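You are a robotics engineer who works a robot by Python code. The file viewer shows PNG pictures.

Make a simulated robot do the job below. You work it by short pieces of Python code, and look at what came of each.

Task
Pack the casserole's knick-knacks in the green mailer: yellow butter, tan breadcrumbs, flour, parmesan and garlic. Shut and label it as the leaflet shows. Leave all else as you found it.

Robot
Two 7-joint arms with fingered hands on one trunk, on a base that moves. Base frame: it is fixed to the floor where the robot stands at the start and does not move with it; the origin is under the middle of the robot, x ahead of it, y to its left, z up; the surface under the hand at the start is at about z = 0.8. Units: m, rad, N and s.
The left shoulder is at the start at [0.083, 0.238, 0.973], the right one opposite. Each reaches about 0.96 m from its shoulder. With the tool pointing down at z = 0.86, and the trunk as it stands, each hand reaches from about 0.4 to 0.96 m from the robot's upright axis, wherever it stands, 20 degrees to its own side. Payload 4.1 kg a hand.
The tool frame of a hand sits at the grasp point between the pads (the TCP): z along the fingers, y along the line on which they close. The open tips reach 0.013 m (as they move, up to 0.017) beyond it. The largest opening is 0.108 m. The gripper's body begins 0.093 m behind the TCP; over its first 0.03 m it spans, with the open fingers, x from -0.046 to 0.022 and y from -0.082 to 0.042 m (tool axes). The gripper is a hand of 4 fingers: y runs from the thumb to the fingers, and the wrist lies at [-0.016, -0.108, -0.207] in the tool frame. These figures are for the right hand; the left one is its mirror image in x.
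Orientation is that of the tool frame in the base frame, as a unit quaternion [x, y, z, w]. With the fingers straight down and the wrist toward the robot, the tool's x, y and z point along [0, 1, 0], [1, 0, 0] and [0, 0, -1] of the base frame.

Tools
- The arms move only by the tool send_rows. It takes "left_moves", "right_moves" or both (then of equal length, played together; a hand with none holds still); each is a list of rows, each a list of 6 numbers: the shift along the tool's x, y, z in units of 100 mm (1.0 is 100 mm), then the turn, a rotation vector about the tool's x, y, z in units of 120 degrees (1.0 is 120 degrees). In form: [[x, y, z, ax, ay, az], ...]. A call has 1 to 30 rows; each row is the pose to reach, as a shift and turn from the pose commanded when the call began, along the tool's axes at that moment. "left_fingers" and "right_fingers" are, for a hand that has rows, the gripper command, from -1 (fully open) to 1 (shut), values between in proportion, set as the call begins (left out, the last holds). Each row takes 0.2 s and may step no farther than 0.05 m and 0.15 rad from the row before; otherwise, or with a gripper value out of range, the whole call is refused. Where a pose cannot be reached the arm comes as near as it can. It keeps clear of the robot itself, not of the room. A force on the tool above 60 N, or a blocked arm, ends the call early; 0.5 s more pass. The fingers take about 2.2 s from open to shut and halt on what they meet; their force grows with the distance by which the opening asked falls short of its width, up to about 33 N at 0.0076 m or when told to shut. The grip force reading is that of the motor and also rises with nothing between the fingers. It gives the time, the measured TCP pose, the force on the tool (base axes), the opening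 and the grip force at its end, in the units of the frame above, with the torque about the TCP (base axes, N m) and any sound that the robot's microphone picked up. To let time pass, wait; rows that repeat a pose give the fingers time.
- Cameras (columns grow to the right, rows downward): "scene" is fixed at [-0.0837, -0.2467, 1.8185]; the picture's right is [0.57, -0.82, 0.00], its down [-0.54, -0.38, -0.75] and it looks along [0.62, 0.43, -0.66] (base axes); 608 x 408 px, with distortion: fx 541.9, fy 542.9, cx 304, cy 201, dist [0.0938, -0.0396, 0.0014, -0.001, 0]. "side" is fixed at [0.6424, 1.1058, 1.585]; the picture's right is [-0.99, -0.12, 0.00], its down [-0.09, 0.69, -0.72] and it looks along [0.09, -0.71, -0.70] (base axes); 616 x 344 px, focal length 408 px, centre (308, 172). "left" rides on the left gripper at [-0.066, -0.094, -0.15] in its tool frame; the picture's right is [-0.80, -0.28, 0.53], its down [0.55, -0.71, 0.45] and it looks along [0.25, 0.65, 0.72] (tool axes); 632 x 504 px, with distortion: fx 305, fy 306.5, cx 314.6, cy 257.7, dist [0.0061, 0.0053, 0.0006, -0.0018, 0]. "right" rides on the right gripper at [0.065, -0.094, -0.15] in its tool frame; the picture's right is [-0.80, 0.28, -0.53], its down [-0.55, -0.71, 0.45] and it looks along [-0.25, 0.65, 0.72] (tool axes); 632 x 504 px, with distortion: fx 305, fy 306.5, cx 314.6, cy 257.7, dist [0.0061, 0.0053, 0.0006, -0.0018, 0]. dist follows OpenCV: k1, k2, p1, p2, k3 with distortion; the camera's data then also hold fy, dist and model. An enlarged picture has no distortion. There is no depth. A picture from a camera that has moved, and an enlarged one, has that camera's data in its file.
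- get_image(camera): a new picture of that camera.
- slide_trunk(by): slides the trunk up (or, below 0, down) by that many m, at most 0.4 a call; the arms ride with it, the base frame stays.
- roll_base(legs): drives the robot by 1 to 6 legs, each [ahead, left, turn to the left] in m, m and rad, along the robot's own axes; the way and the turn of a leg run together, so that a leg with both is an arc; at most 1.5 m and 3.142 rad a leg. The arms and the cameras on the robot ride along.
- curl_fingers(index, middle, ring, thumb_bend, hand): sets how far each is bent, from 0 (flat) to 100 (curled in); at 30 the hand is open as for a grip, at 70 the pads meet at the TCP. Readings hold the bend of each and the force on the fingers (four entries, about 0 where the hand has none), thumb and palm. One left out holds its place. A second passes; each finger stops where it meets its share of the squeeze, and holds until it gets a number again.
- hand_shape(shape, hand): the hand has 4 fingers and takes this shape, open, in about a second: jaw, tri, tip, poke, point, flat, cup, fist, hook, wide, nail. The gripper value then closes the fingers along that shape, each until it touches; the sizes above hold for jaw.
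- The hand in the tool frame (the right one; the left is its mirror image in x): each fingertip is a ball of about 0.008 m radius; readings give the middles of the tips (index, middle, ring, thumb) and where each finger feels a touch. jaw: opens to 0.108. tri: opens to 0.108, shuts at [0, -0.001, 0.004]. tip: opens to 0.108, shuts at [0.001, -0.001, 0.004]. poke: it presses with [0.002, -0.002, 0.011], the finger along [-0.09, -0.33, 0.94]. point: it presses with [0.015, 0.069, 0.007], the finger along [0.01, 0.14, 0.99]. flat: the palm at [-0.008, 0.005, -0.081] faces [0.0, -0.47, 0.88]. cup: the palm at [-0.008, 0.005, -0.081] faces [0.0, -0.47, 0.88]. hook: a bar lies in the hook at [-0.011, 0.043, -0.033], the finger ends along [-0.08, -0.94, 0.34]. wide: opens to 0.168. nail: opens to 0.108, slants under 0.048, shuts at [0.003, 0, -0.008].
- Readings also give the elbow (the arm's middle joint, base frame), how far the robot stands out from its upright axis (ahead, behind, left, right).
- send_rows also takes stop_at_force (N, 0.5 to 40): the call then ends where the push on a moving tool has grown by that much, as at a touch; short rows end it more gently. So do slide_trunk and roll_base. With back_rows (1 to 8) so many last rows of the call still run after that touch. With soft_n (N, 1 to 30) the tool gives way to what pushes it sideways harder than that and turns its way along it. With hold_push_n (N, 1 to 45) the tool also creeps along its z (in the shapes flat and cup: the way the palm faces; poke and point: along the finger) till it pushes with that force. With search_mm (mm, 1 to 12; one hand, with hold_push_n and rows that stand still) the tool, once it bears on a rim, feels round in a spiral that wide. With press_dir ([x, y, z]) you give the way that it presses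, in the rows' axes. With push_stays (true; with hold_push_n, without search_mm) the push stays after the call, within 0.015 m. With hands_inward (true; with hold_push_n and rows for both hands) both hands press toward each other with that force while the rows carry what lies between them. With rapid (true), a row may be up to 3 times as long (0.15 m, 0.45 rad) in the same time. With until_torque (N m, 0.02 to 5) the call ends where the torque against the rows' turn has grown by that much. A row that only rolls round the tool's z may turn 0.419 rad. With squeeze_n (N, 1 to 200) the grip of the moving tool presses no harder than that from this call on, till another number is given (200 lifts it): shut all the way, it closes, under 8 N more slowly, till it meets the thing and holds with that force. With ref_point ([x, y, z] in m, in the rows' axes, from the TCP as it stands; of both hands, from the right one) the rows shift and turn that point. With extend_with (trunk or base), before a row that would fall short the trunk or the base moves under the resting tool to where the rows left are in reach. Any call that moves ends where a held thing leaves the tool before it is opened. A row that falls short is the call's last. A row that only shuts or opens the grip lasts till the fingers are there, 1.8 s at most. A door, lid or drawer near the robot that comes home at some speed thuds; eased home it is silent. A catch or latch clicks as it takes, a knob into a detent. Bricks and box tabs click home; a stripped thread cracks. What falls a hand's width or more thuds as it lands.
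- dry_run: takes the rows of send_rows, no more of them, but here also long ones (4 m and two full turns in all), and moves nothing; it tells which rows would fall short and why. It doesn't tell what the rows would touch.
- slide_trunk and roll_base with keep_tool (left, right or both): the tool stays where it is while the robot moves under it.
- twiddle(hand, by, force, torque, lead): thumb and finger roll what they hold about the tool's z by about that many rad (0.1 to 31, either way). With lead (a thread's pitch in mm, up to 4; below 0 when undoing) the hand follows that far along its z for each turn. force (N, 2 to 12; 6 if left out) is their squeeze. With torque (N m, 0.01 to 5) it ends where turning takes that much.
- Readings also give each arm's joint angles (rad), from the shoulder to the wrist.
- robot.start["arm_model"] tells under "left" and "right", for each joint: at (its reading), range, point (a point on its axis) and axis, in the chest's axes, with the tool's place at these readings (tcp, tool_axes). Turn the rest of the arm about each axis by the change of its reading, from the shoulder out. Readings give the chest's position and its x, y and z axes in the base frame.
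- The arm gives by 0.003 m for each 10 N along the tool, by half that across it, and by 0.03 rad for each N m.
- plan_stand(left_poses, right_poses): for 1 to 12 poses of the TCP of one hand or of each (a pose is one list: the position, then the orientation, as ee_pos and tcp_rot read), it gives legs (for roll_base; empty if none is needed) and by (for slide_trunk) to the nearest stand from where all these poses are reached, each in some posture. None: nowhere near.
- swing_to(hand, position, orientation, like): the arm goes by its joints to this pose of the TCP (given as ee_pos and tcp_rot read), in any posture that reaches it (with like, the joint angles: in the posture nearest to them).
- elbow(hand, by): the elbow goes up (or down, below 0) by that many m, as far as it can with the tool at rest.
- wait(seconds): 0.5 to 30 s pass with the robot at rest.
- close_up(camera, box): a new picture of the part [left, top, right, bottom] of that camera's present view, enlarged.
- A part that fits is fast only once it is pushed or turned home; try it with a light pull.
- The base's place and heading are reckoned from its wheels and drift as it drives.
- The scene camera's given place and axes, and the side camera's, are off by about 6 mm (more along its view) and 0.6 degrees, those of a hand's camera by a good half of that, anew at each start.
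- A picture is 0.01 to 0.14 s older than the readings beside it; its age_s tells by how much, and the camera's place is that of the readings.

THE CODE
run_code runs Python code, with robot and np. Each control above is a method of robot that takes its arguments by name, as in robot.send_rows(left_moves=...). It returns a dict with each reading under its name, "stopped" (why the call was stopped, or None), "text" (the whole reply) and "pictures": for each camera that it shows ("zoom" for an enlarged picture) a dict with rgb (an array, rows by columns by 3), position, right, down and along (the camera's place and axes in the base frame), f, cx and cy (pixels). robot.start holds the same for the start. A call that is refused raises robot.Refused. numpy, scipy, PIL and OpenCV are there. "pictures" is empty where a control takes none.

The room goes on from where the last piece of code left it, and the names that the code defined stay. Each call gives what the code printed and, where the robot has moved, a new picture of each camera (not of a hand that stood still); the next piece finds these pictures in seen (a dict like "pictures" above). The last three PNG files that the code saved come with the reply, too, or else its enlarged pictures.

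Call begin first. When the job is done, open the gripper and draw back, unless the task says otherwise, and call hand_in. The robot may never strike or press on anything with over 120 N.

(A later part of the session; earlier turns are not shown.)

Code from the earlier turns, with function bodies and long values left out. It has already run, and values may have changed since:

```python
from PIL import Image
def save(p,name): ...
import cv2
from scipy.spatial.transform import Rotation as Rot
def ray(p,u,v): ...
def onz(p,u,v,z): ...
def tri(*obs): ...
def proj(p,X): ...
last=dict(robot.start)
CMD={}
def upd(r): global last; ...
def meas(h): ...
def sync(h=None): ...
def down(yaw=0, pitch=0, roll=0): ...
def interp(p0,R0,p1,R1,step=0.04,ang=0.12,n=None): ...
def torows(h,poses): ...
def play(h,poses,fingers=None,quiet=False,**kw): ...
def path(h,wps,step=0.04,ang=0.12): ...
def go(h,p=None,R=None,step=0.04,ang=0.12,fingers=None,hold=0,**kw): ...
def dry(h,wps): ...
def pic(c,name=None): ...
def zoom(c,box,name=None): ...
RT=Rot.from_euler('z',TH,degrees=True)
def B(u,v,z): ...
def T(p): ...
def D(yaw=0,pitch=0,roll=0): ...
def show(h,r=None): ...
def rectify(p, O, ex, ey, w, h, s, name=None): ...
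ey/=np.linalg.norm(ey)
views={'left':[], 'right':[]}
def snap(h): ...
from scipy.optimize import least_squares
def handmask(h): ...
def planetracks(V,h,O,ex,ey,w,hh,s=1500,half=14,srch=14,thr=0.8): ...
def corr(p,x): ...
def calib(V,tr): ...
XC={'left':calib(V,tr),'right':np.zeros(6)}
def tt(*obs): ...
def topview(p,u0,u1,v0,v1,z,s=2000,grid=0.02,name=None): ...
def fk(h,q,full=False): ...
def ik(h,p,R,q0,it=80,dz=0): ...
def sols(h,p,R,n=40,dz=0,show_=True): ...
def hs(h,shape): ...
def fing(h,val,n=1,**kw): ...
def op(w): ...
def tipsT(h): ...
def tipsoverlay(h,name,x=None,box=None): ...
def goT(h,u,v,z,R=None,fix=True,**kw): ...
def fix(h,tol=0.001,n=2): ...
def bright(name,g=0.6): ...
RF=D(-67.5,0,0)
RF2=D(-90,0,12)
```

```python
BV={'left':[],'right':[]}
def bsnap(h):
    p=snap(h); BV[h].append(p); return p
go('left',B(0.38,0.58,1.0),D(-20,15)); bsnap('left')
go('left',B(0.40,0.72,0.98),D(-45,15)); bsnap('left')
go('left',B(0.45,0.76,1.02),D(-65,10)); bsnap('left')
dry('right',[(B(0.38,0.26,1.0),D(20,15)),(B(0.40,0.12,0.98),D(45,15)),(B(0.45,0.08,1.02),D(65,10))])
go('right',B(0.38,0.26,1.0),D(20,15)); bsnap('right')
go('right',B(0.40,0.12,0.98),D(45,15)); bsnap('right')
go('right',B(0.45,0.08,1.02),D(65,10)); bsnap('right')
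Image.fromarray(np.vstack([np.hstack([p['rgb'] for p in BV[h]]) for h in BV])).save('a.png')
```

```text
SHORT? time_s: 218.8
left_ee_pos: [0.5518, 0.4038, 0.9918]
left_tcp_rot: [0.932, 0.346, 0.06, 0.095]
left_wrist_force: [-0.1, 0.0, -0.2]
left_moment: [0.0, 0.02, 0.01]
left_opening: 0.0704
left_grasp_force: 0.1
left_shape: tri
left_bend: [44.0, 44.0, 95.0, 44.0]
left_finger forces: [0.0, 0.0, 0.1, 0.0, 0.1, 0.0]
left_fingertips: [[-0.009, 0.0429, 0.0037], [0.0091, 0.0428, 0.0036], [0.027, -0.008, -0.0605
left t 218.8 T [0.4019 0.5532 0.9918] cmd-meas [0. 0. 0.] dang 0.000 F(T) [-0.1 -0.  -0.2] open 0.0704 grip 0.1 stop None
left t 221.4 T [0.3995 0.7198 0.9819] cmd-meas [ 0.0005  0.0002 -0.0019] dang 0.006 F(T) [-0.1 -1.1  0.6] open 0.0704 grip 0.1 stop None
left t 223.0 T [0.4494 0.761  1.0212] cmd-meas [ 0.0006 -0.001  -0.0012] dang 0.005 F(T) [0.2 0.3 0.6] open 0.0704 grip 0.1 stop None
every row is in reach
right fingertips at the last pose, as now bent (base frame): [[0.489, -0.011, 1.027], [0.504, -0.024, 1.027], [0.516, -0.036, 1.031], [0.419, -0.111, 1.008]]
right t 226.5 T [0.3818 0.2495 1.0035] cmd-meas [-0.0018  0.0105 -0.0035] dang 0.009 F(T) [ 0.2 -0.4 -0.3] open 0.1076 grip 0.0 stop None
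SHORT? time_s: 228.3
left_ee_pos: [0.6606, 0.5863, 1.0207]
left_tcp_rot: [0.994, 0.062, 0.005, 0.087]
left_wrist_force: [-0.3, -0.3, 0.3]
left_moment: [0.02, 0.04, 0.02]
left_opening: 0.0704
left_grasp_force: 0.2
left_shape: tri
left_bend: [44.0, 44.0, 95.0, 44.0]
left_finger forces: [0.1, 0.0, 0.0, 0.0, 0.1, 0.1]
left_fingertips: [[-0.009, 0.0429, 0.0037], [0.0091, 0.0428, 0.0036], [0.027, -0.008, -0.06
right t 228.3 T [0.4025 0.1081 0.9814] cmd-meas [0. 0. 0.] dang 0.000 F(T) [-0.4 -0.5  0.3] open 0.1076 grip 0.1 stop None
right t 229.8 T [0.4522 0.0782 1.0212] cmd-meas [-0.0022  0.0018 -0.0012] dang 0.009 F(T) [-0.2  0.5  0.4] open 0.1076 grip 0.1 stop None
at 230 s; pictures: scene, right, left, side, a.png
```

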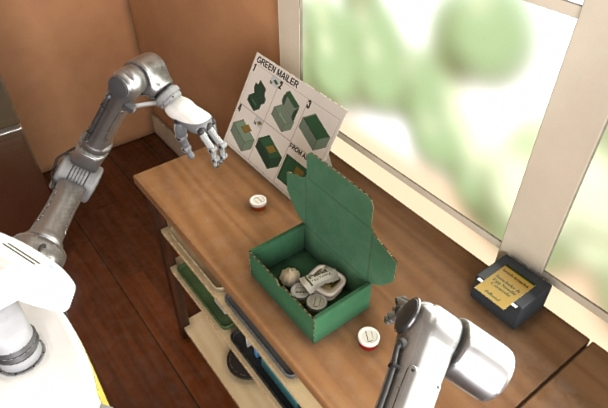

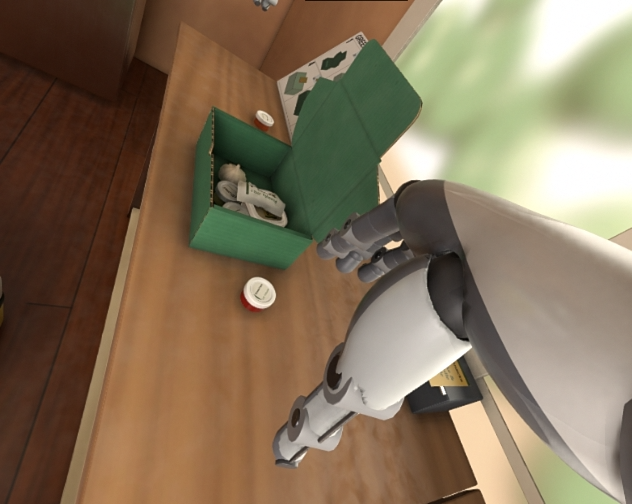

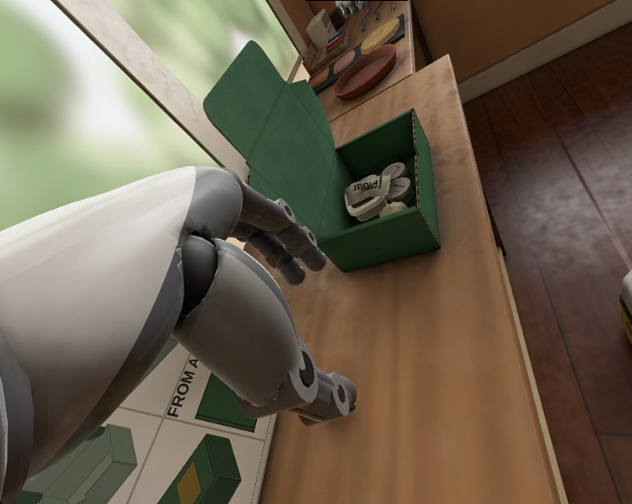

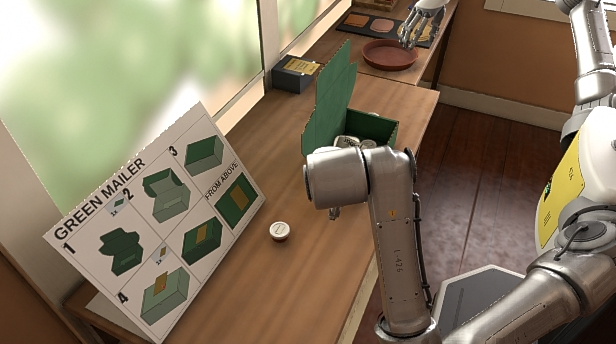

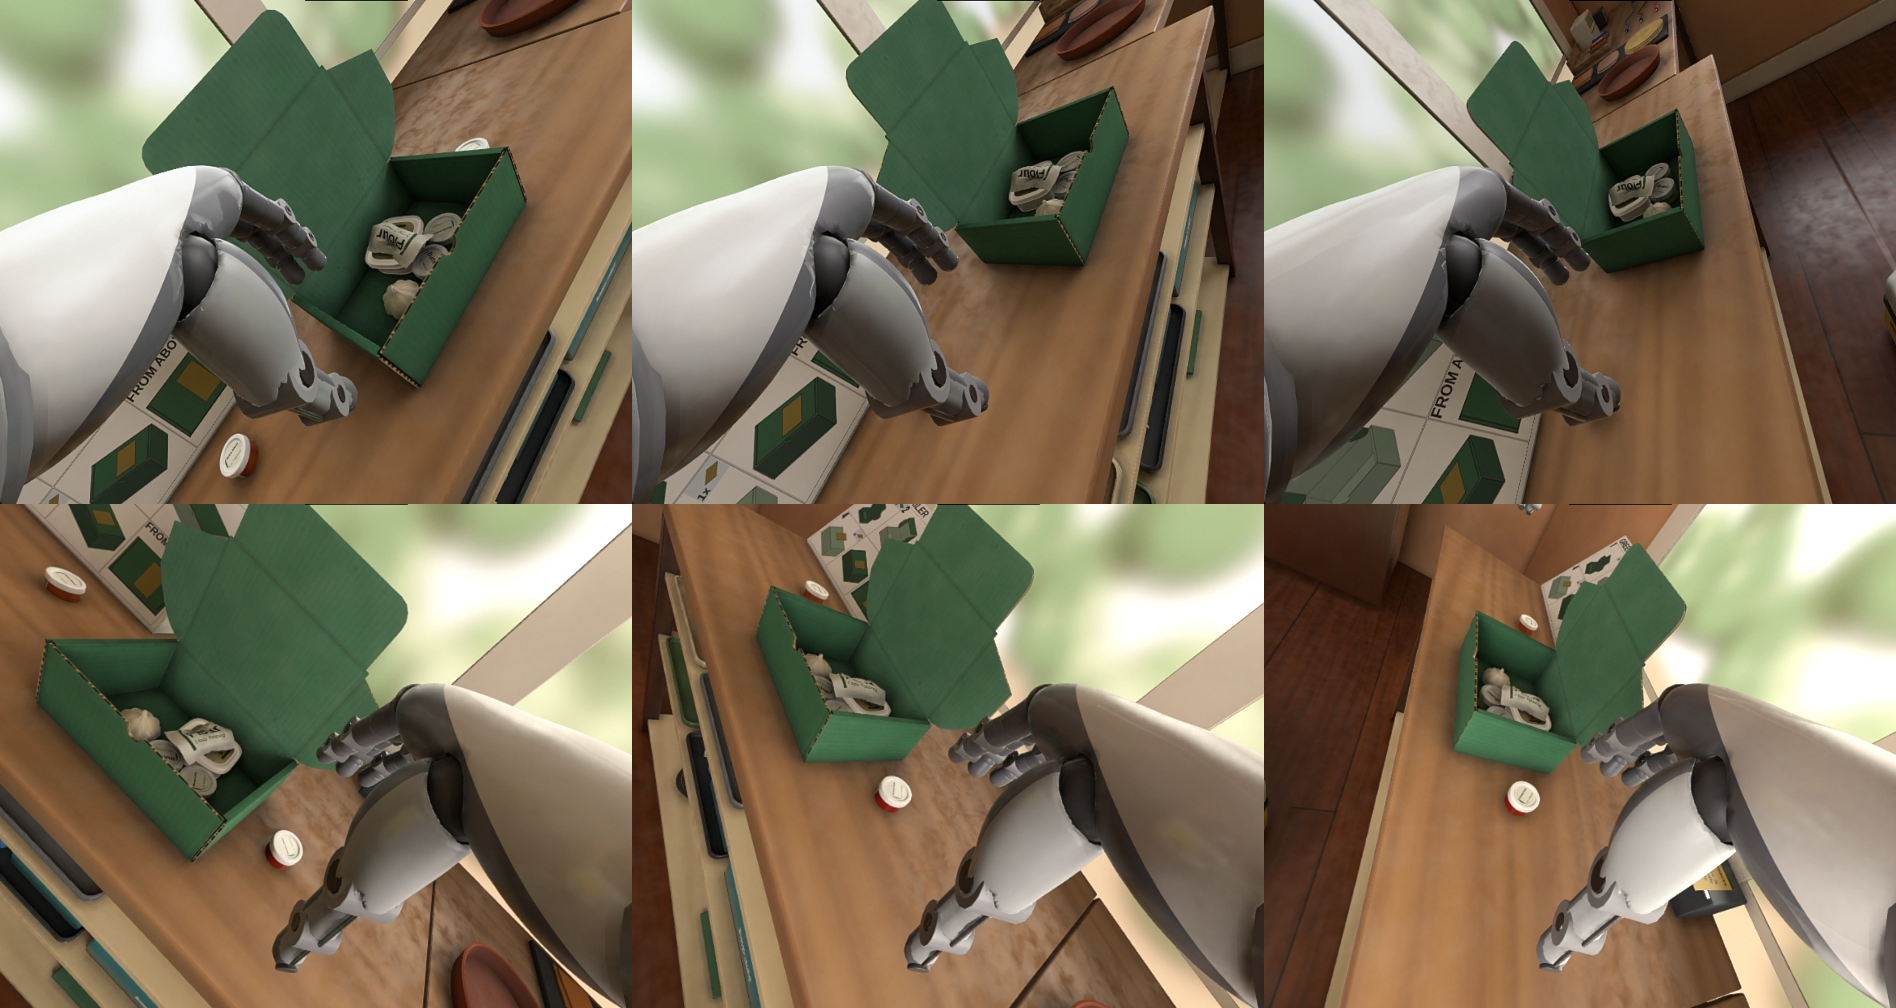

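```python
SC1=dict(seen)
def crop(p,c,half=30,k=6):
    x,y=int(round(c[0])),int(round(c[1]))
    M=np.array([[k,0,-(x-half)*k],[0,k,-(y-half)*k]],float)
    im=cv2.warpAffine(np.ascontiguousarray(p['rgb']),M,(2*half*k,2*half*k),flags=cv2.INTER_CUBIC)
    return im
a=rectify(corr(BV['left'][0],XC['left']),[0.595,0.64,1.14],[0,-1,0],[0,0,-1],0.44,0.36,2000)
b=rectify(BV['right'][1],[0.595,0.64,1.14],[0,-1,0],[0,0,-1],0.44,0.36,2000)
def grid(im,x0,y0,s,g=0.02):
    im=im.copy(); ov=im.copy()
    for x in np.arange(np.floor(x0/g)*g,x0-im.shape[1]/s,-g):
        X=int(round((x0-x)*s)); cv2.line(ov,(X,0),(X,im.shape[0]),(0,255,255),1)
        for q in (im,ov): cv2.putText(q,'%.2f'%x,(X+2,12),0,0.4,(255,255,0),1)
    for y in np.arange(np.floor(y0/g)*g,y0-im.shape[0]/s,-g):
        Y=int(round((y0-y)*s)); cv2.line(ov,(0,Y),(im.shape[1],Y),(0,255,255),1)
        for q in (im,ov): cv2.putText(q,'%.2f'%y,(2,Y-2),0,0.4,(255,255,0),1)
    return cv2.addWeighted(im,0.75,ov,0.25,0)
Image.fromarray(grid(a,0.64,1.14,2000)).save('a.png'); Image.fromarray(grid(b,0.64,1.14,2000)).save('b.png')
c=rectify(corr(BV['left'][1],XC['left']),[0.595,0.64,1.14],[0,-1,0],[0,0,-1],0.44,0.36,2000); Image.fromarray(grid(c,0.64,1.14,2000)).save('c.png')
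```

```text
at 230 s; pictures: a.png, b.png, c.png
```

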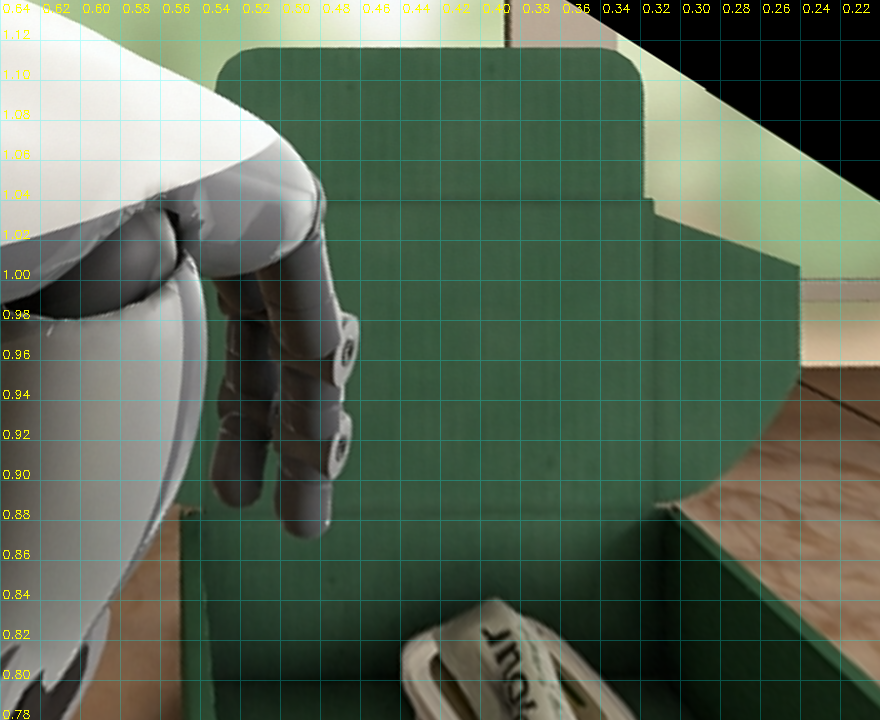

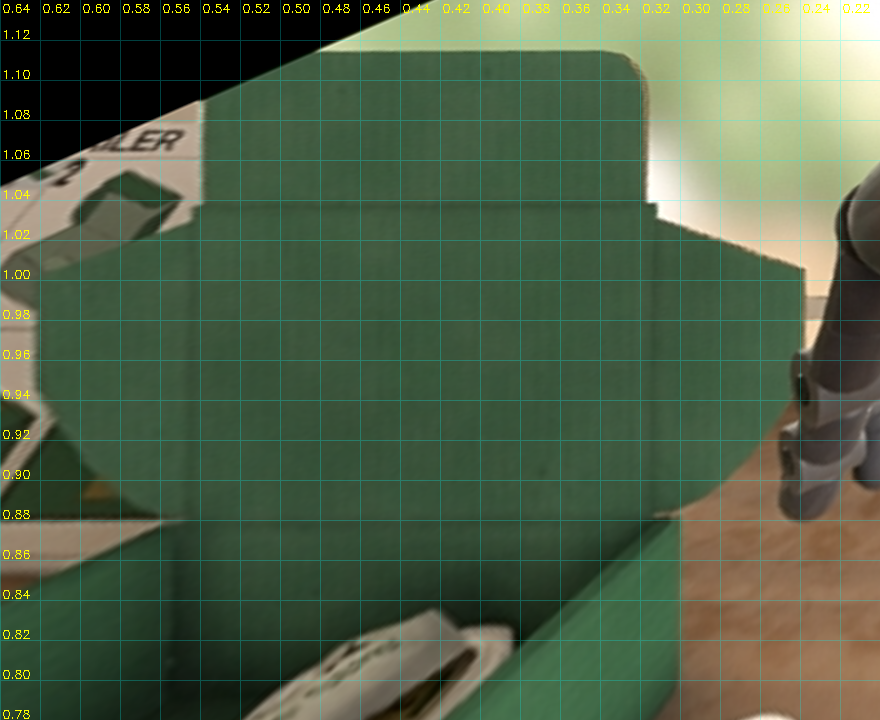

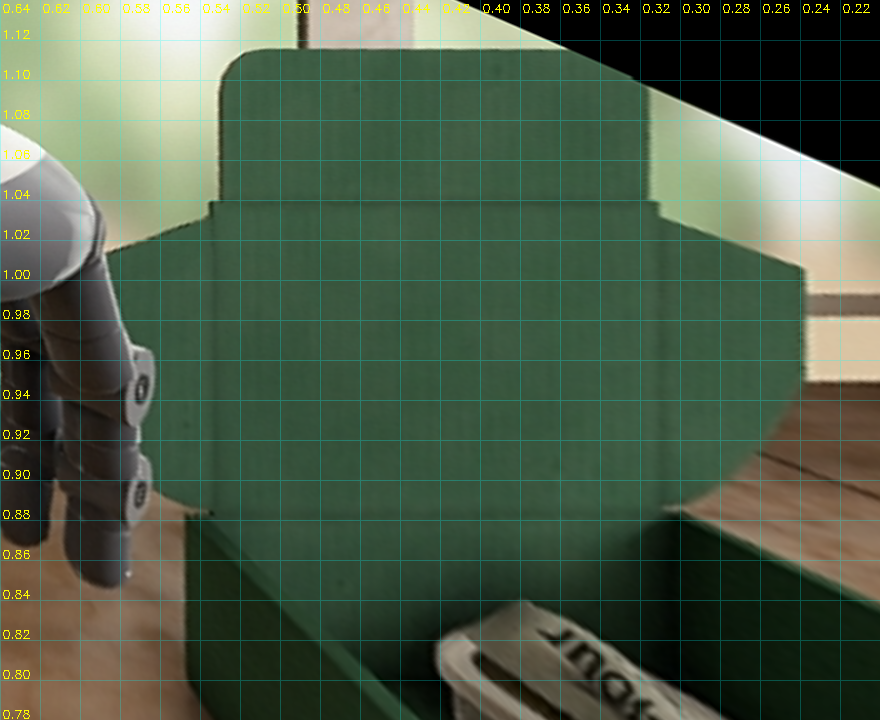

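```python
M=dict(u=0.597,v=0.425,yaw=-0.5,z=0.883,W=0.124,Dp=0.163,H=0.084,L=0.156,w=0.1125,F=0.077,E=0.074,phi=0.,tau=0.,dl=0.,dr=0.)
def bframe(m):
    Rz=Rot.from_euler('z',m['yaw'],degrees=True)
    return np.array([m['u'],m['v'],m['z']]),Rz.apply([-1,0,0]),Rz.apply([0,1,0]),np.array([0,0,1.])
def lidframe(m,phi=None):
    O,a,b,c=bframe(m); ph=np.radians(m['phi'] if phi is None else phi)
    return O,np.sin(ph)*a+np.cos(ph)*c,np.cos(ph)*a-np.sin(ph)*c,b   # origin, along lid, inner normal, left
DUST=[(0,0.149),(1,0.124),(1,0.070),(0.9,0.052),(0.75,0.037),(0.5,0.018),(0.25,0.007),(0,0.003)]
def outlines(m):
    O,a,b,c=bframe(m); _,e,n,_=lidframe(m); out={}
    for k,s in(('dl',1),('dr',-1)):
        d=np.radians(m[k]); f=s*b*np.cos(d)+n*np.sin(d)
        out[k]=[O+s*m['w']*b+f*m['E']*x+e*y for x,y in DUST]
    t=np.radians(m['tau']); g=e*np.cos(t)+n*np.sin(t); wt=m['w']-0.005; P=O+e*m['L']; r=0.02;F=m['F']
    pts=[(wt,0),(wt,F-r),(wt-0.3*r,F-0.3*r),(wt-r,F)]; pts+=[(-x,y) for x,y in pts[::-1]]
    out['tuck']=[P+b*x+g*y for x,y in pts]
    out['lid']=[O+b*m['w'],P+b*m['w'],P-b*m['w'],O-b*m['w'],O+b*m['w']]
    top=[O+b*m['W']-a*0.002,O+b*m['W']+a*(m['Dp']-0.002),O-b*m['W']+a*(m['Dp']-0.002),O-b*m['W']-a*0.002]
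    out['top']=top+[top[0]]; out['bot']=[p-c*m['H'] for p in top+[top[0]]]
    for i in range(4): out['v%d'%i]=[top[i],top[i]-c*m['H']]
    return {k:np.array(v) for k,v in out.items()}
def overlay(p,m,k=2,box=None,name=None,keys=None,tips=False):
    im=cv2.resize(np.ascontiguousarray(p['rgb']),None,fx=k,fy=k,interpolation=cv2.INTER_CUBIC)
    for key,P in outlines(m).items():
        if keys and key not in keys: continue
        X=np.vstack([np.linspace(P[i],P[i+1],6) for i in range(len(P)-1)])
        if ((RT.apply(X)-p['position'])@p['along']).min()<0.02: continue
        uv=(proj(p,RT.apply(X))+0.5)*k-0.5
        cv2.polylines(im,[(uv*16).astype(np.int32)],False,(255,0,255) if key in('dl','dr','tuck') else (255,255,0),1,cv2.LINE_AA,4)
    if box: im=im[int(box[1]*k):int(box[3]*k),int(box[0]*k):int(box[2]*k)]
    if name: Image.fromarray(im).save(name)
    return im
def gmap(p):
    a=cv2.GaussianBlur(np.asarray(p['rgb']).astype(np.float32),(0,0),0.6)
    return np.clip(((a[...,1]-a[...,0])/(a[...,1]+a[...,0]+8)-0.02)/0.16,0,1)*np.clip((175-a[...,1])/50,0,1)
def samples(m,keys=None):
    X=[];Tn=[]
    for key,P in outlines(m).items():
        if keys and key not in keys: continue
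        for i in range(len(P)-1):
            n=6 if key not in('dl','dr','tuck') else (4 if (key=='tuck' and i in(0,3,6)) or (key!='tuck' and i<2) else 1)
            for s in (np.arange(n)+0.5)/n: X.append(P[i]+(P[i+1]-P[i])*s); Tn.append(P[i+1]-P[i])
    Tn=np.array(Tn); return np.array(X),Tn/np.linalg.norm(Tn,axis=1,keepdims=True)
def findedges(p,m,rng,mask=None,keys=None):
    G=gmap(p); X,Tn=samples(m,keys); uv=proj(p,RT.apply(X)); t=proj(p,RT.apply(X+0.002*Tn))-uv
    t/=np.linalg.norm(t,axis=1,keepdims=True)+1e-9; N=np.c_[-t[:,1],t[:,0]]; s=np.arange(-rng-3,rng+3.01,0.25); out=[]
    sil=np.zeros(G.shape,np.uint8); o=outlines(m)
    for key in('dl','dr','tuck','lid'): cv2.fillPoly(sil,[np.round(proj(p,RT.apply(o[key]))).astype(np.int32)],255)
    cv2.fillPoly(sil,[cv2.convexHull(np.round(proj(p,RT.apply(np.vstack([o['top'],o['bot']])))).astype(np.int32))],255)
    dist=cv2.distanceTransform(sil,cv2.DIST_L2,3)
    for i in range(len(X)):
        L=(uv[i]+s[:,None]*N[i]).astype(np.float32)
        if L.min()<1 or L[:,0].max()>G.shape[1]-2 or L[:,1].max()>G.shape[0]-2: continue
        if dist[int(round(uv[i,1])),int(round(uv[i,0]))]>2.5: continue
        if mask is not None and mask[int(uv[i,1]),int(uv[i,0])]: continue
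        g=cv2.remap(G,L[None,:,0],L[None,:,1],cv2.INTER_LINEAR)[0]
        if abs(g[:6].mean()-g[-6:].mean())<0.7: continue
        c=np.where(np.diff(np.sign(g-0.5))!=0)[0]
        if len(c)!=1: continue
        out.append((i,uv[i]+(s[c[0]]+0.125)*N[i],N[i]))
    return out
XC.update(scene=np.zeros(6),side=np.zeros(6))
def fitbox(obs,m,free,cams=(),rngs=(8,5,3),keys=None,verbose=True):
    m=dict(m); xc={k:v.copy() for k,v in XC.items()}
    sc={k:(1.0 if k in('yaw','phi','tau','dl','dr') else 0.002) for k in free}
    for rng in rngs:
        E=[findedges(corr(p,xc[c]),m,rng*p['f']/400 if p['f']>600 else rng,handmask(c) if c in('left','right') and p['f']<310 else None,keys) for c,p in obs]
        def un(x):
            mm=dict(m); xx=dict(xc)
            for i,k in enumerate(free): mm[k]=m[k]+x[i]*sc[k]
            for j,c in enumerate(cams): xx[c]=xc[c]+x[len(free)+6*j:len(free)+6*j+6]*0.003
            return mm,xx
        def res(x,pr=True):
            mm,xx=un(x); X=RT.apply(samples(mm,keys)[0]); out=[]
            for (c,p),e in zip(obs,E):
                if not e: continue
                uv=proj(corr(p,xx[c]),X[[a[0] for a in e]]); out+=list(((uv-np.array([a[1] for a in e]))*np.array([a[2] for a in e])).sum(1)*min(1,540/p['f']))
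            if pr:
                for c in cams: out+=list((xx[c]-XC[c])/np.array([.003]*3+[.006]*3)*(0.5 if c in('scene','side') else (3 if c=='left' else 1)))
                out+=list(0.02*x[:len(free)])
            return np.array(out)
        s=least_squares(res,np.zeros(len(free)+6*len(cams)),loss='soft_l1',f_scale=0.7)
        rr=res(s.x,False); m,xc=un(s.x)
    if verbose: print('n',[len(e) for e in E],'rms %.2f'%np.sqrt((rr**2).mean()),{k:round(float(m[k]),4) for k in free})
    return m,xc
zsc=zoom('scene',[215,140,425,350]); zsd=zoom('side',[280,30,420,210])
obs=[('left',p) for p in BV['left']]+[('right',p) for p in BV['right']]+[('scene',SC1['scene']),('scene',zsc),('side',SC1['side']),('side',zsd)]
m1,xc=fitbox(obs,M,['u','v','yaw','z','phi'],('right','scene','side'),rngs=(8,6))
XCold=dict(XC); XC.update(xc)
m2,xc=fitbox(obs,m1,['u','v','yaw','z','phi','W','Dp','H','L','w','F','E','tau','dl','dr'],('right','scene','side'),rngs=(4,3,3))
print(xc)
overlay(corr(zsc,xc['scene']),m2,2,name='a.png'); overlay(corr(BV['right'][1],xc['right']),m2,2,[60,0,420,330],name='b.png'); overlay(corr(BV['left'][0],xc['left']),m2,2,[120,0,560,400],name='c.png');
```

```text
n [49, 52, 51, 48, 52, 54, 62, 58, 43, 41] rms 1.26 {'u': 0.5966, 'v': 0.4238, 'yaw': 0.9462, 'z': 0.8828, 'phi': 0.8614}
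n [50, 51, 50, 47, 51, 50, 62, 60, 41, 40] rms 0.87 {'u': 0.5914, 'v': 0.4253, 'yaw': 0.9068, 'z': 0.884, 'phi': 0.9589, 'W': 0.1229, 'Dp': 0.1584, 'H': 0.0817, 'L': 0.0271, 'w': 0.1113, 'F': 0.2046, 'E': 0.072, 'tau': -1.2479, 'dl': -1.0697, 'dr': -1.5301}
{'left': array([-0.0015,  0.0009,  0.0034, -0.0039,  0.0002, -0.0031]), 'right': array([ 0.0004,  0.0021,  0.0052,  0.0124,  0.0035, -0.0037]), 'scene': array([ 0.0078, -0.0059,  0.0219,  0.0021, -0.016 , -0.0051]), 'side': array([ 0.0014,  0.0175, -0.0462,  0.006 , -0.0041, -0.0238])}
at 230 s; pictures: a.png, b.png, c.png
```

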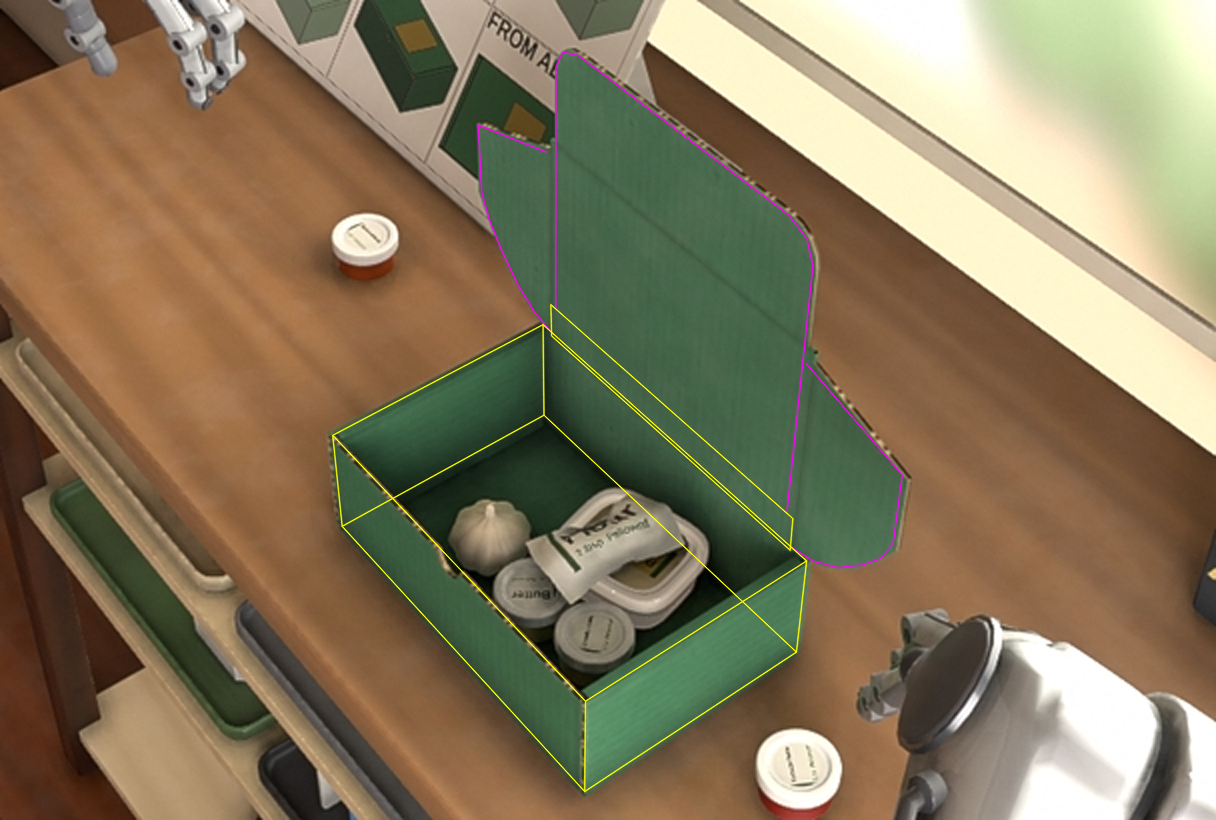

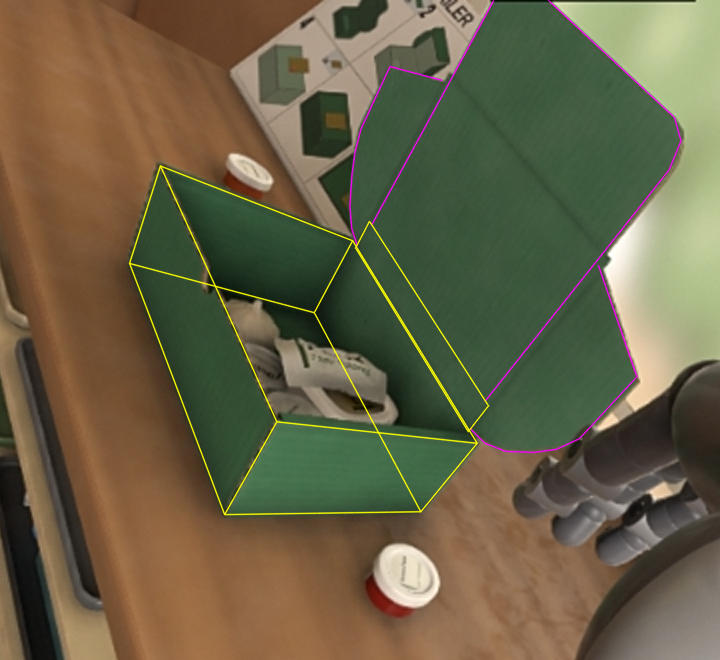

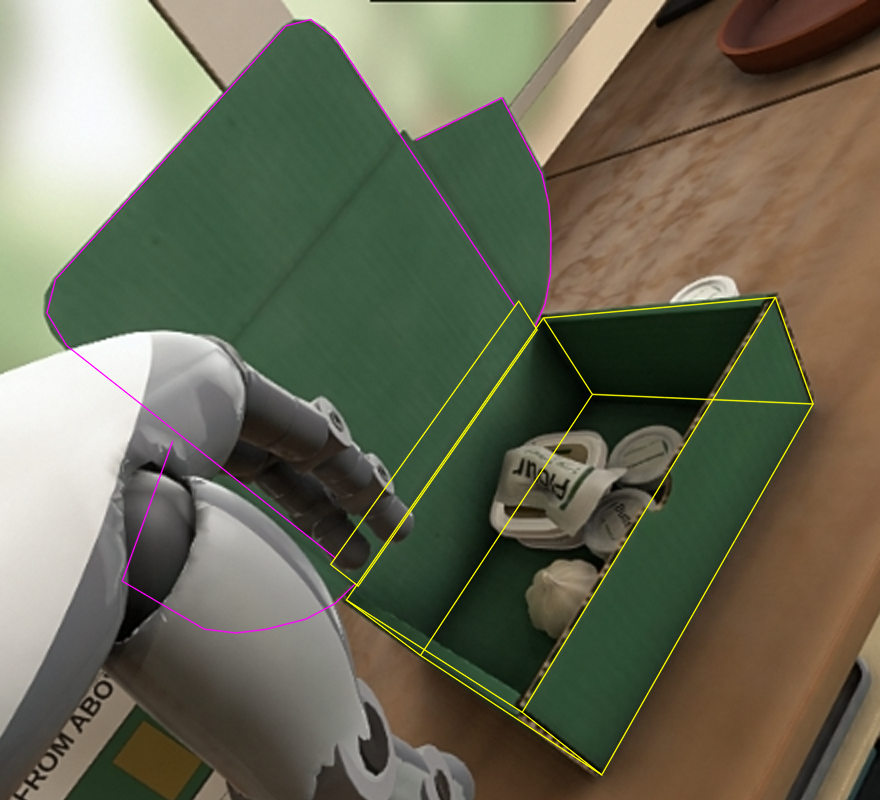

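```python
XC.update(scene=np.zeros(6),side=np.zeros(6),right=np.zeros(6))
m2.update(L=0.155,F=0.0765,W=0.1235,Dp=0.160,H=0.083,w=0.1118,E=0.073,tau=0,dl=0,dr=0)
hobs=[o for o in obs if o[0] in('left','right')]
M,xc=fitbox(hobs,m2,['u','v','yaw','z','phi'],('right',),rngs=(6,4,3)); XC.update(xc)
# fixed cameras: box edges plus a few landmarks, with priors
def fitfixed(c,pics,x0):
    x=x0.copy()
    for rng in(10,6,4):
        E=[findedges(corr(p,x),M,rng*max(1,p['f']/700)) for p in pics]; X=RT.apply(samples(M)[0])
        def res(y):
            out=[]
            for p,e in zip(pics,E):
                uv=proj(corr(p,y[:6]),X[[a[0] for a in e]]); out+=list(((uv-np.array([a[1] for a in e]))*np.array([a[2] for a in e])).sum(1)*min(1,540/p['f']))
            return np.r_[out,y[:3]/0.004,y[3:6]/0.008]
        s=least_squares(res,x,x_scale=0.003); x=s.x
    print(c,x,'rms',np.sqrt((s.fun[:-6]**2).mean())); return x
XC['scene']=fitfixed('scene',[SC1['scene'],zsc],np.zeros(6)); XC['side']=fitfixed('side',[SC1['side'],zsd],np.zeros(6))
print(XC)
overlay(corr(zsc,XC['scene']),M,1.5,name='a.png'); overlay(corr(zsd,XC['side']),M,2,name='b.png')
tipsoverlay('right','c.png')
```

```text
n [51, 54, 54, 50, 55, 54] rms 0.97 {'u': 0.5931, 'v': 0.4247, 'yaw': 1.022, 'z': 0.8839, 'phi': 0.1077}
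scene [ 0.003  -0.0039  0.0098  0.0044 -0.0111 -0.0037] rms 0.8911405339196063
side [-0.0079  0.0117 -0.0238  0.004   0.0046 -0.0236] rms 1.2039071940457424
{'left': array([-0.0015,  0.0009,  0.0034, -0.0039,  0.0002, -0.0031]), 'right': array([ 0.0019,  0.0035,  0.0042,  0.0122,  0.0016, -0.0033]), 'scene': array([ 0.003 , -0.0039,  0.0098,  0.0044, -0.0111, -0.0037]), 'side': array([-0.0079,  0.0117, -0.0238,  0.004 ,  0.0046, -0.0236])}
at 230 s; pictures: a.png, b.png, c.png
```

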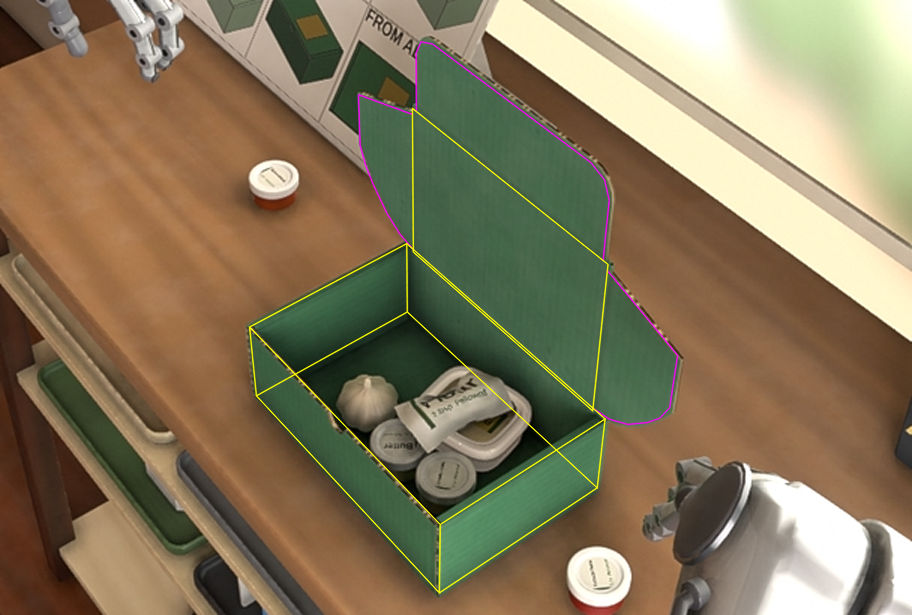

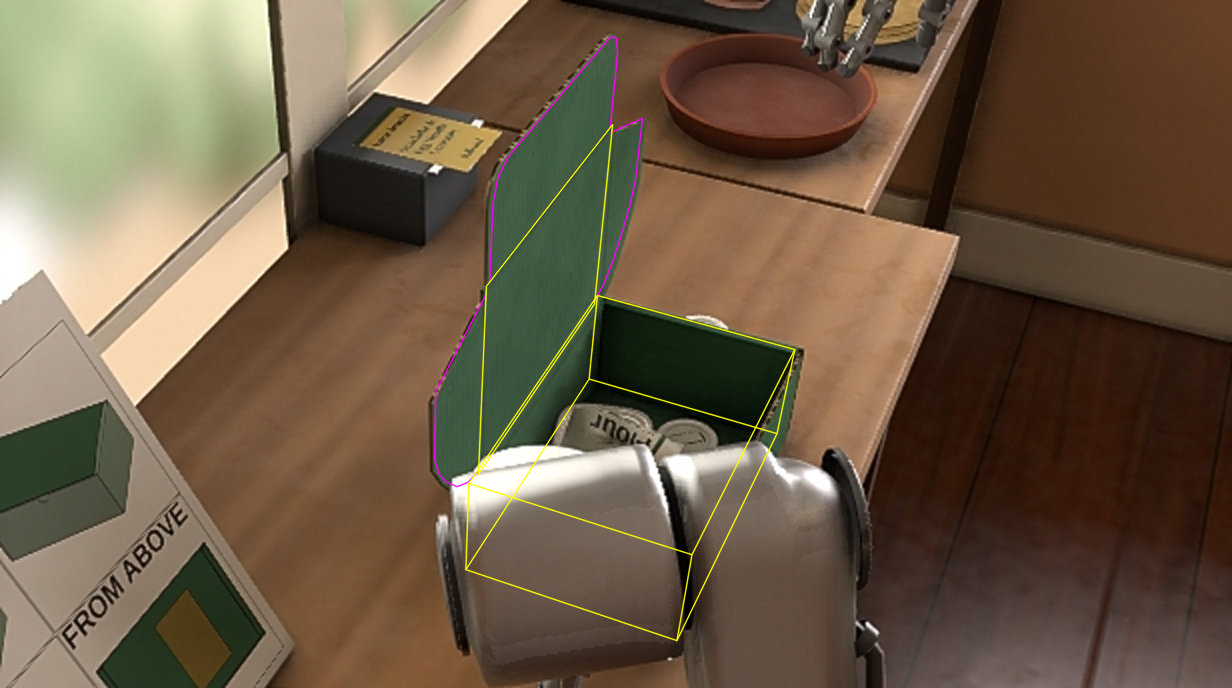

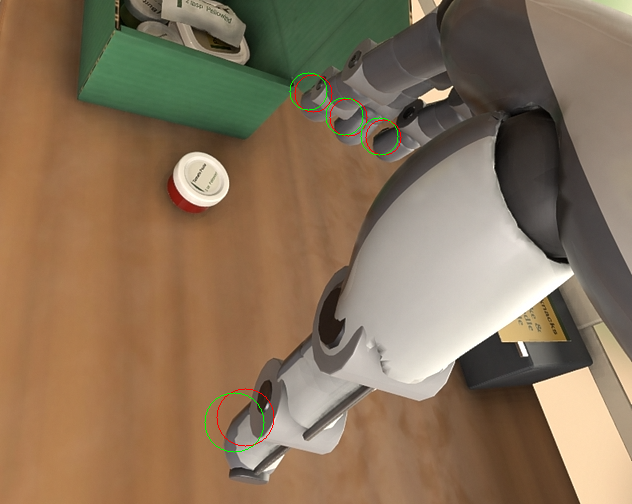

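```python
hs('right','tri'); fing('right',op(0.05),5)
go('right',B(0.45,0.05,1.02),D(20,0))
zt=zoom('right',[260,230,380,326]); tipw=meas('right')[0]+meas('right')[1].apply(np.array(last['right_fingertips']))
im=np.ascontiguousarray(zt['rgb']).copy()
for q,c in((zt,(255,0,0)),(corr(zt,XC['right']),(0,255,0))):
    for X,uv in zip(tipw,proj(q,tipw)):
        cv2.circle(im,tuple(int(round(a)) for a in uv),int(round(q['f']*0.008/((X-q['position'])@q['along']))),c,1)
Image.fromarray(np.hstack([im,zt['rgb']])).save('a.png'); print(proj(zt,tipw))
```

```text
tri [[0.0105, 0.0615, 0.0043], [-0.01, 0.0617, 0.0036], [-0.0271, -0.009, -0.054], [-0.007, -0.0607, 0.0021]] [30.0, 30.0, 92.0, 31.0]
right t 233.5 T [0.4513 0.0807 1.0226] cmd-meas [-0.0013 -0.0007 -0.0026] dang 0.006 F(T) [ 0.7 -0.4 -0.5] open 0.0488 grip 0.1 stop None
  tips [[0.0091, 0.0324, 0.0039], [-0.0104, 0.0327, 0.004], [-0.0274, -0.0082, -0.0596], [-0.0027, -0.0326, 0.0032]] bend [52.0, 52.0, 95.0, 53.0] ff [0.0, 0.1, 0.1, 0.0, 0.1, 0.1]
right t 235.3 T [0.4505 0.0502 1.0226] cmd-meas [-0.0005 -0.0002 -0.0026] dang 0.006 F(T) [-1.   0.2  0. ] open 0.0488 grip 0.0 stop None
[[264.5058 233.9813]
 [382.2756 311.1153]
 [822.3111 497.6331]
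 [176.9805 750.9284]]
at 235 s; pictures: scene, right, side, a.png
```

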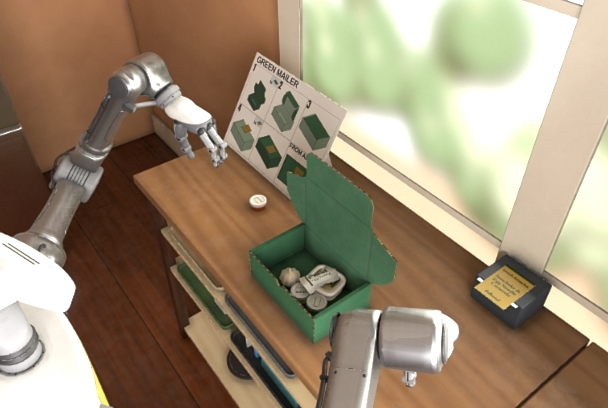

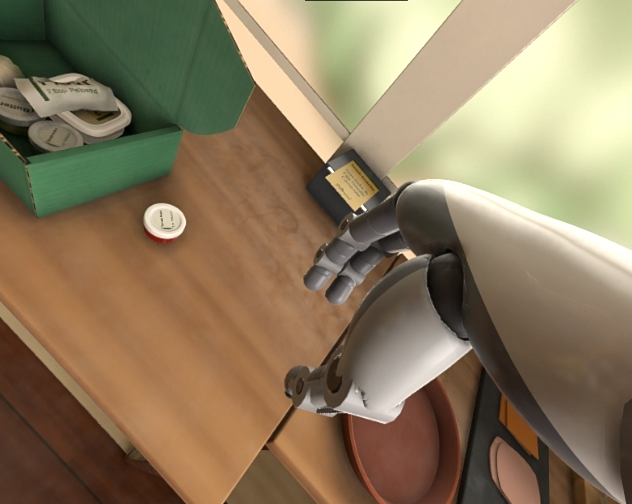

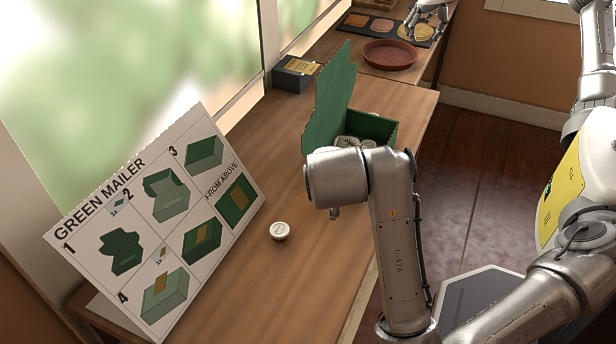

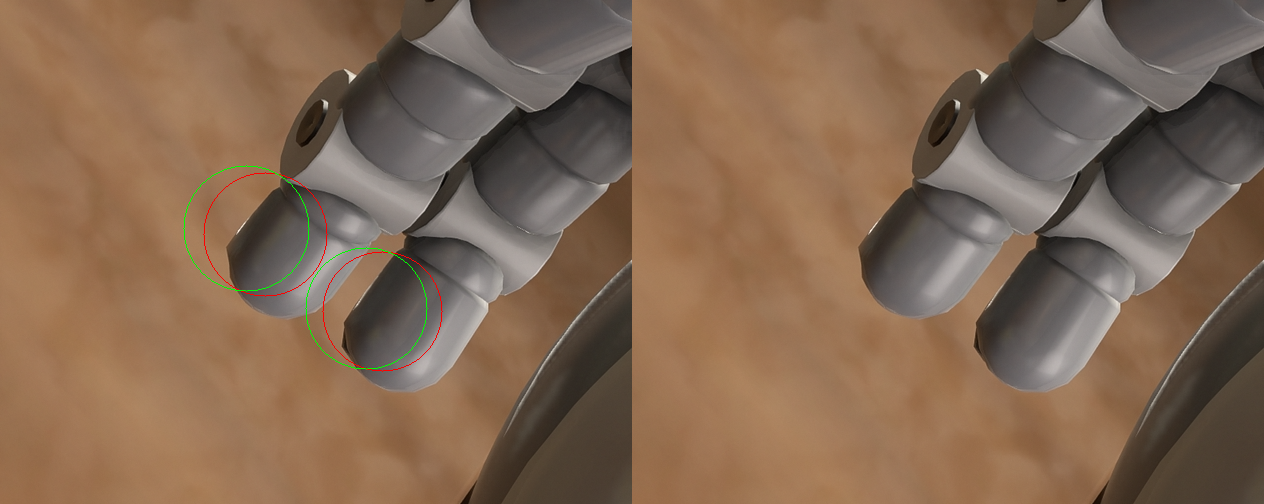

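```python
TIPOBS=[('right',zt,tipw[0],(287,262)),('right',zt,tipw[1],(400,336))]
fing('left',op(0.05),4)
ztl=zoom('left',[252,215,372,311]); tipl=meas('left')[0]+meas('left')[1].apply(np.array(last['left_fingertips']))
im=np.ascontiguousarray(ztl['rgb']).copy()
for q,c in((ztl,(255,0,0)),(corr(ztl,XC['left']),(0,255,0))):
    for X,uv in zip(tipl,proj(q,tipl)):
        cv2.circle(im,tuple(int(round(a)) for a in uv),int(round(q['f']*0.008/((X-q['position'])@q['along']))),c,1)
Image.fromarray(np.hstack([im,ztl['rgb']])).save('a.png'); print(proj(ztl,tipl),proj(corr(ztl,XC['left']),tipl))
```

```text
left t 236.9 T [0.4497 0.7605 1.0207] cmd-meas [ 0.0003 -0.0005 -0.0007] dang 0.001 F(T) [-0.1 -0.3  0.2] open 0.05 grip 0.0 stop None
  tips [[-0.009, 0.032, 0.004], [0.0084, 0.0326, 0.0039], [0.027, -0.008, -0.0605], [0.0032, -0.0326, 0.0028]] bend [52.0, 51.0, 95.0, 51.0] ff [0.0, 0.0, 0.1, 0.0, 0.1, 0.0]
[[ 345.1811  320.1532]
 [ 237.6759  387.0891]
 [-228.1753  577.9188]
 [ 424.891   841.4844]] [[ 356.9005  308.1592]
 [ 247.1952  375.93  ]
 [-225.1565  567.4846]
 [ 439.3888  838.2207]]
at 237 s; pictures: scene, left, side, a.png
```

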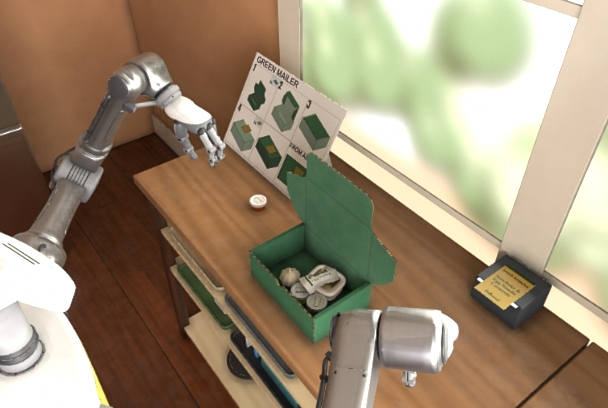

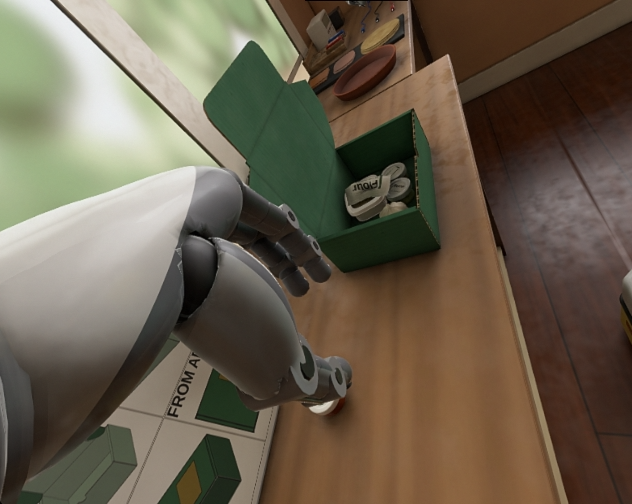

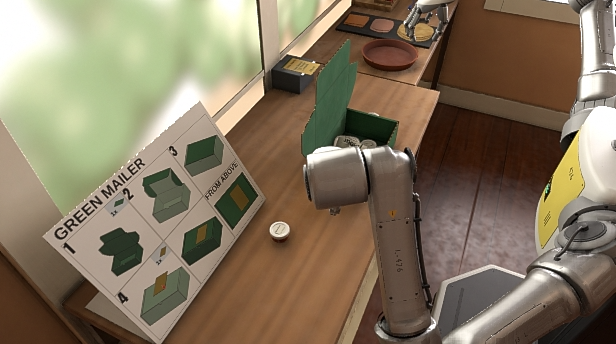

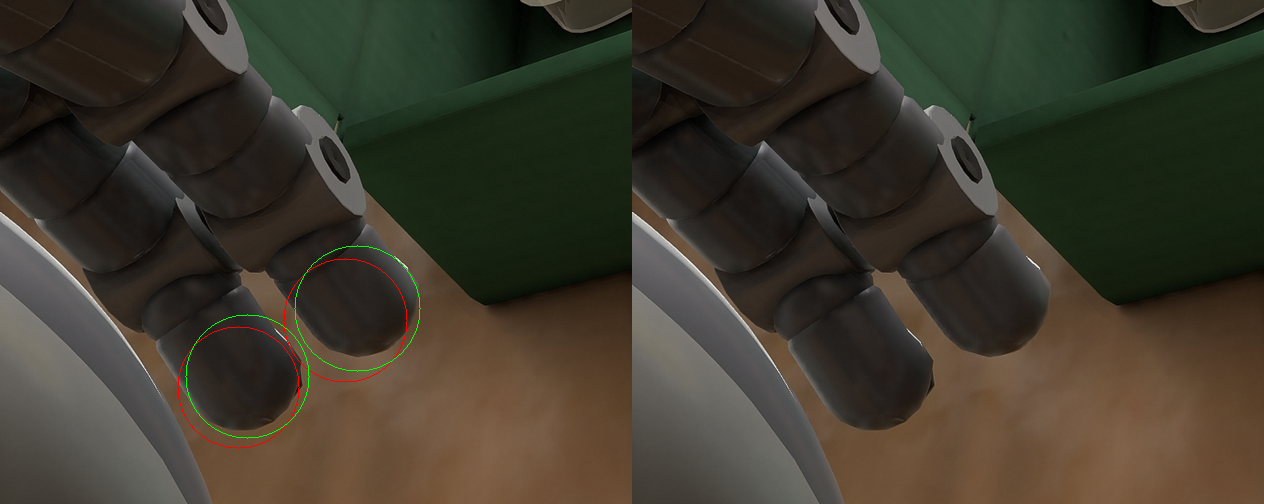

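```python
TIPOBS+=[('left',ztl,tipl[0],(361,299)),('left',ztl,tipl[1],(246,374))]
hobs2=hobs+[('right',dict(seen.get('right',pic('right'))))] if False else hobs+[('right',dict(pic('right')))]
VL=views['left'][:8]; trL=planetracks(VL,'left',[0.8234,1.07,1.064],[0,-1,0],ey,0.43,0.30)
def trackres(V,tr):
    nr=[{j:ray({**V[j],'position':[0,0,0],'right':[1,0,0],'down':[0,1,0],'along':[0,0,1]},*uv)[1] for j,uv in o.items()} for o in tr]
    def f(x):
        Q=[corr(p,x) for p in V]; Rs=[np.array([q['right'],q['down'],q['along']]).T for q in Q]; out=[]
        for o in nr:
            A=np.zeros((3,3));b=np.zeros(3);L=[]
            for j,d in o.items():
                d=Rs[j]@d; Mm=np.eye(3)-np.outer(d,d);A+=Mm;b+=Mm@Q[j]['position'];L.append((Mm,Q[j]['position']))
            X=np.linalg.solve(A,b)
            for Mm,o_ in L: out+=list(Mm@(X-o_)/np.linalg.norm(X-o_)*305)
        return np.array(out)
    return f
fL=trackres(VL,trL)
free=['u','v','yaw','z','phi']; m=dict(M); xl,xr=XC['left'].copy(),XC['right'].copy()
for rng in(6,4,3):
    xx={'left':xl,'right':xr}
    E=[findedges(corr(p,xx[c]),m,rng,handmask(c)) for c,p in hobs2]
    def res(x):
        mm=dict(m); mm.update(zip(free,x[:5])); xx={'left':x[5:11],'right':x[11:17]}; X=RT.apply(samples(mm)[0]); out=[]
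        for (c,p),e in zip(hobs2,E):
            uv=proj(corr(p,xx[c]),X[[a[0] for a in e]]); out+=list(0.4*((uv-np.array([a[1] for a in e]))*np.array([a[2] for a in e])).sum(1))
        for c,p,Xw,uv in TIPOBS: out+=list((proj(corr(p,xx[c]),Xw)[0]-uv)/3.0)
        out+=list(0.6*fL(xx['left']))
        for c in xx: out+=list(xx[c]/np.array([.0025]*3+[.005]*3))
        return np.array(out)
    s=least_squares(res,np.r_[[m[k] for k in free],xl,xr],x_scale=np.r_[.002,.002,1,.002,1,[.003]*12])
    m.update(zip(free,s.x[:5])); xl,xr=s.x[5:11],s.x[11:17]
print({k:round(m[k],4) for k in free},xl,xr)
for c,p,Xw,uv in TIPOBS: print(proj(corr(p,{'left':xl,'right':xr}[c]),Xw)[0]-uv)
M=m; XC['left'],XC['right']=xl,xr
for c,p in hobs2: fitbox([(c,p)],M,['u','v','z'],rngs=(4,3))
XC['scene']=fitfixed('scene',[SC1['scene'],zsc],np.zeros(6)); XC['side']=fitfixed('side',[SC1['side'],zsd],np.zeros(6))
```

```text
{'u': np.float64(0.5922), 'v': np.float64(0.4267), 'yaw': np.float64(0.6937), 'z': np.float64(0.8842), 'phi': np.float64(0.4331)} [-0.0018  0.002   0.0027 -0.0026  0.0006 -0.0012] [-0.0044 -0.0025  0.002   0.0031  0.0101  0.0008]
[-4.9675 -2.8062]
[0.0838 0.3525]
[-2.7305  2.1812]
[ 2.9835 -4.8318]
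n [51] rms 1.05 {'u': 0.5941, 'v': 0.4256, 'z': 0.8844}
n [54] rms 0.59 {'u': 0.593, 'v': 0.4245, 'z': 0.8834}
n [54] rms 0.83 {'u': 0.5936, 'v': 0.4244, 'z': 0.8829}
n [50] rms 0.91 {'u': 0.5917, 'v': 0.4268, 'z': 0.8849}
n [55] rms 0.91 {'u': 0.5934, 'v': 0.4284, 'z': 0.8833}
n [53] rms 0.88 {'u': 0.5932, 'v': 0.4288, 'z': 0.8832}
n [25] rms 0.77 {'u': 0.5916, 'v': 0.4268, 'z': 0.883}
scene [-0.0021 -0.0026  0.0124  0.0059 -0.0087 -0.0019] rms 0.8803949780740061
side [-0.01    0.0125 -0.0241  0.0045  0.0057 -0.0153] rms 1.1596376097997656
at 237 s; pictures: none, as the robot has not moved
```

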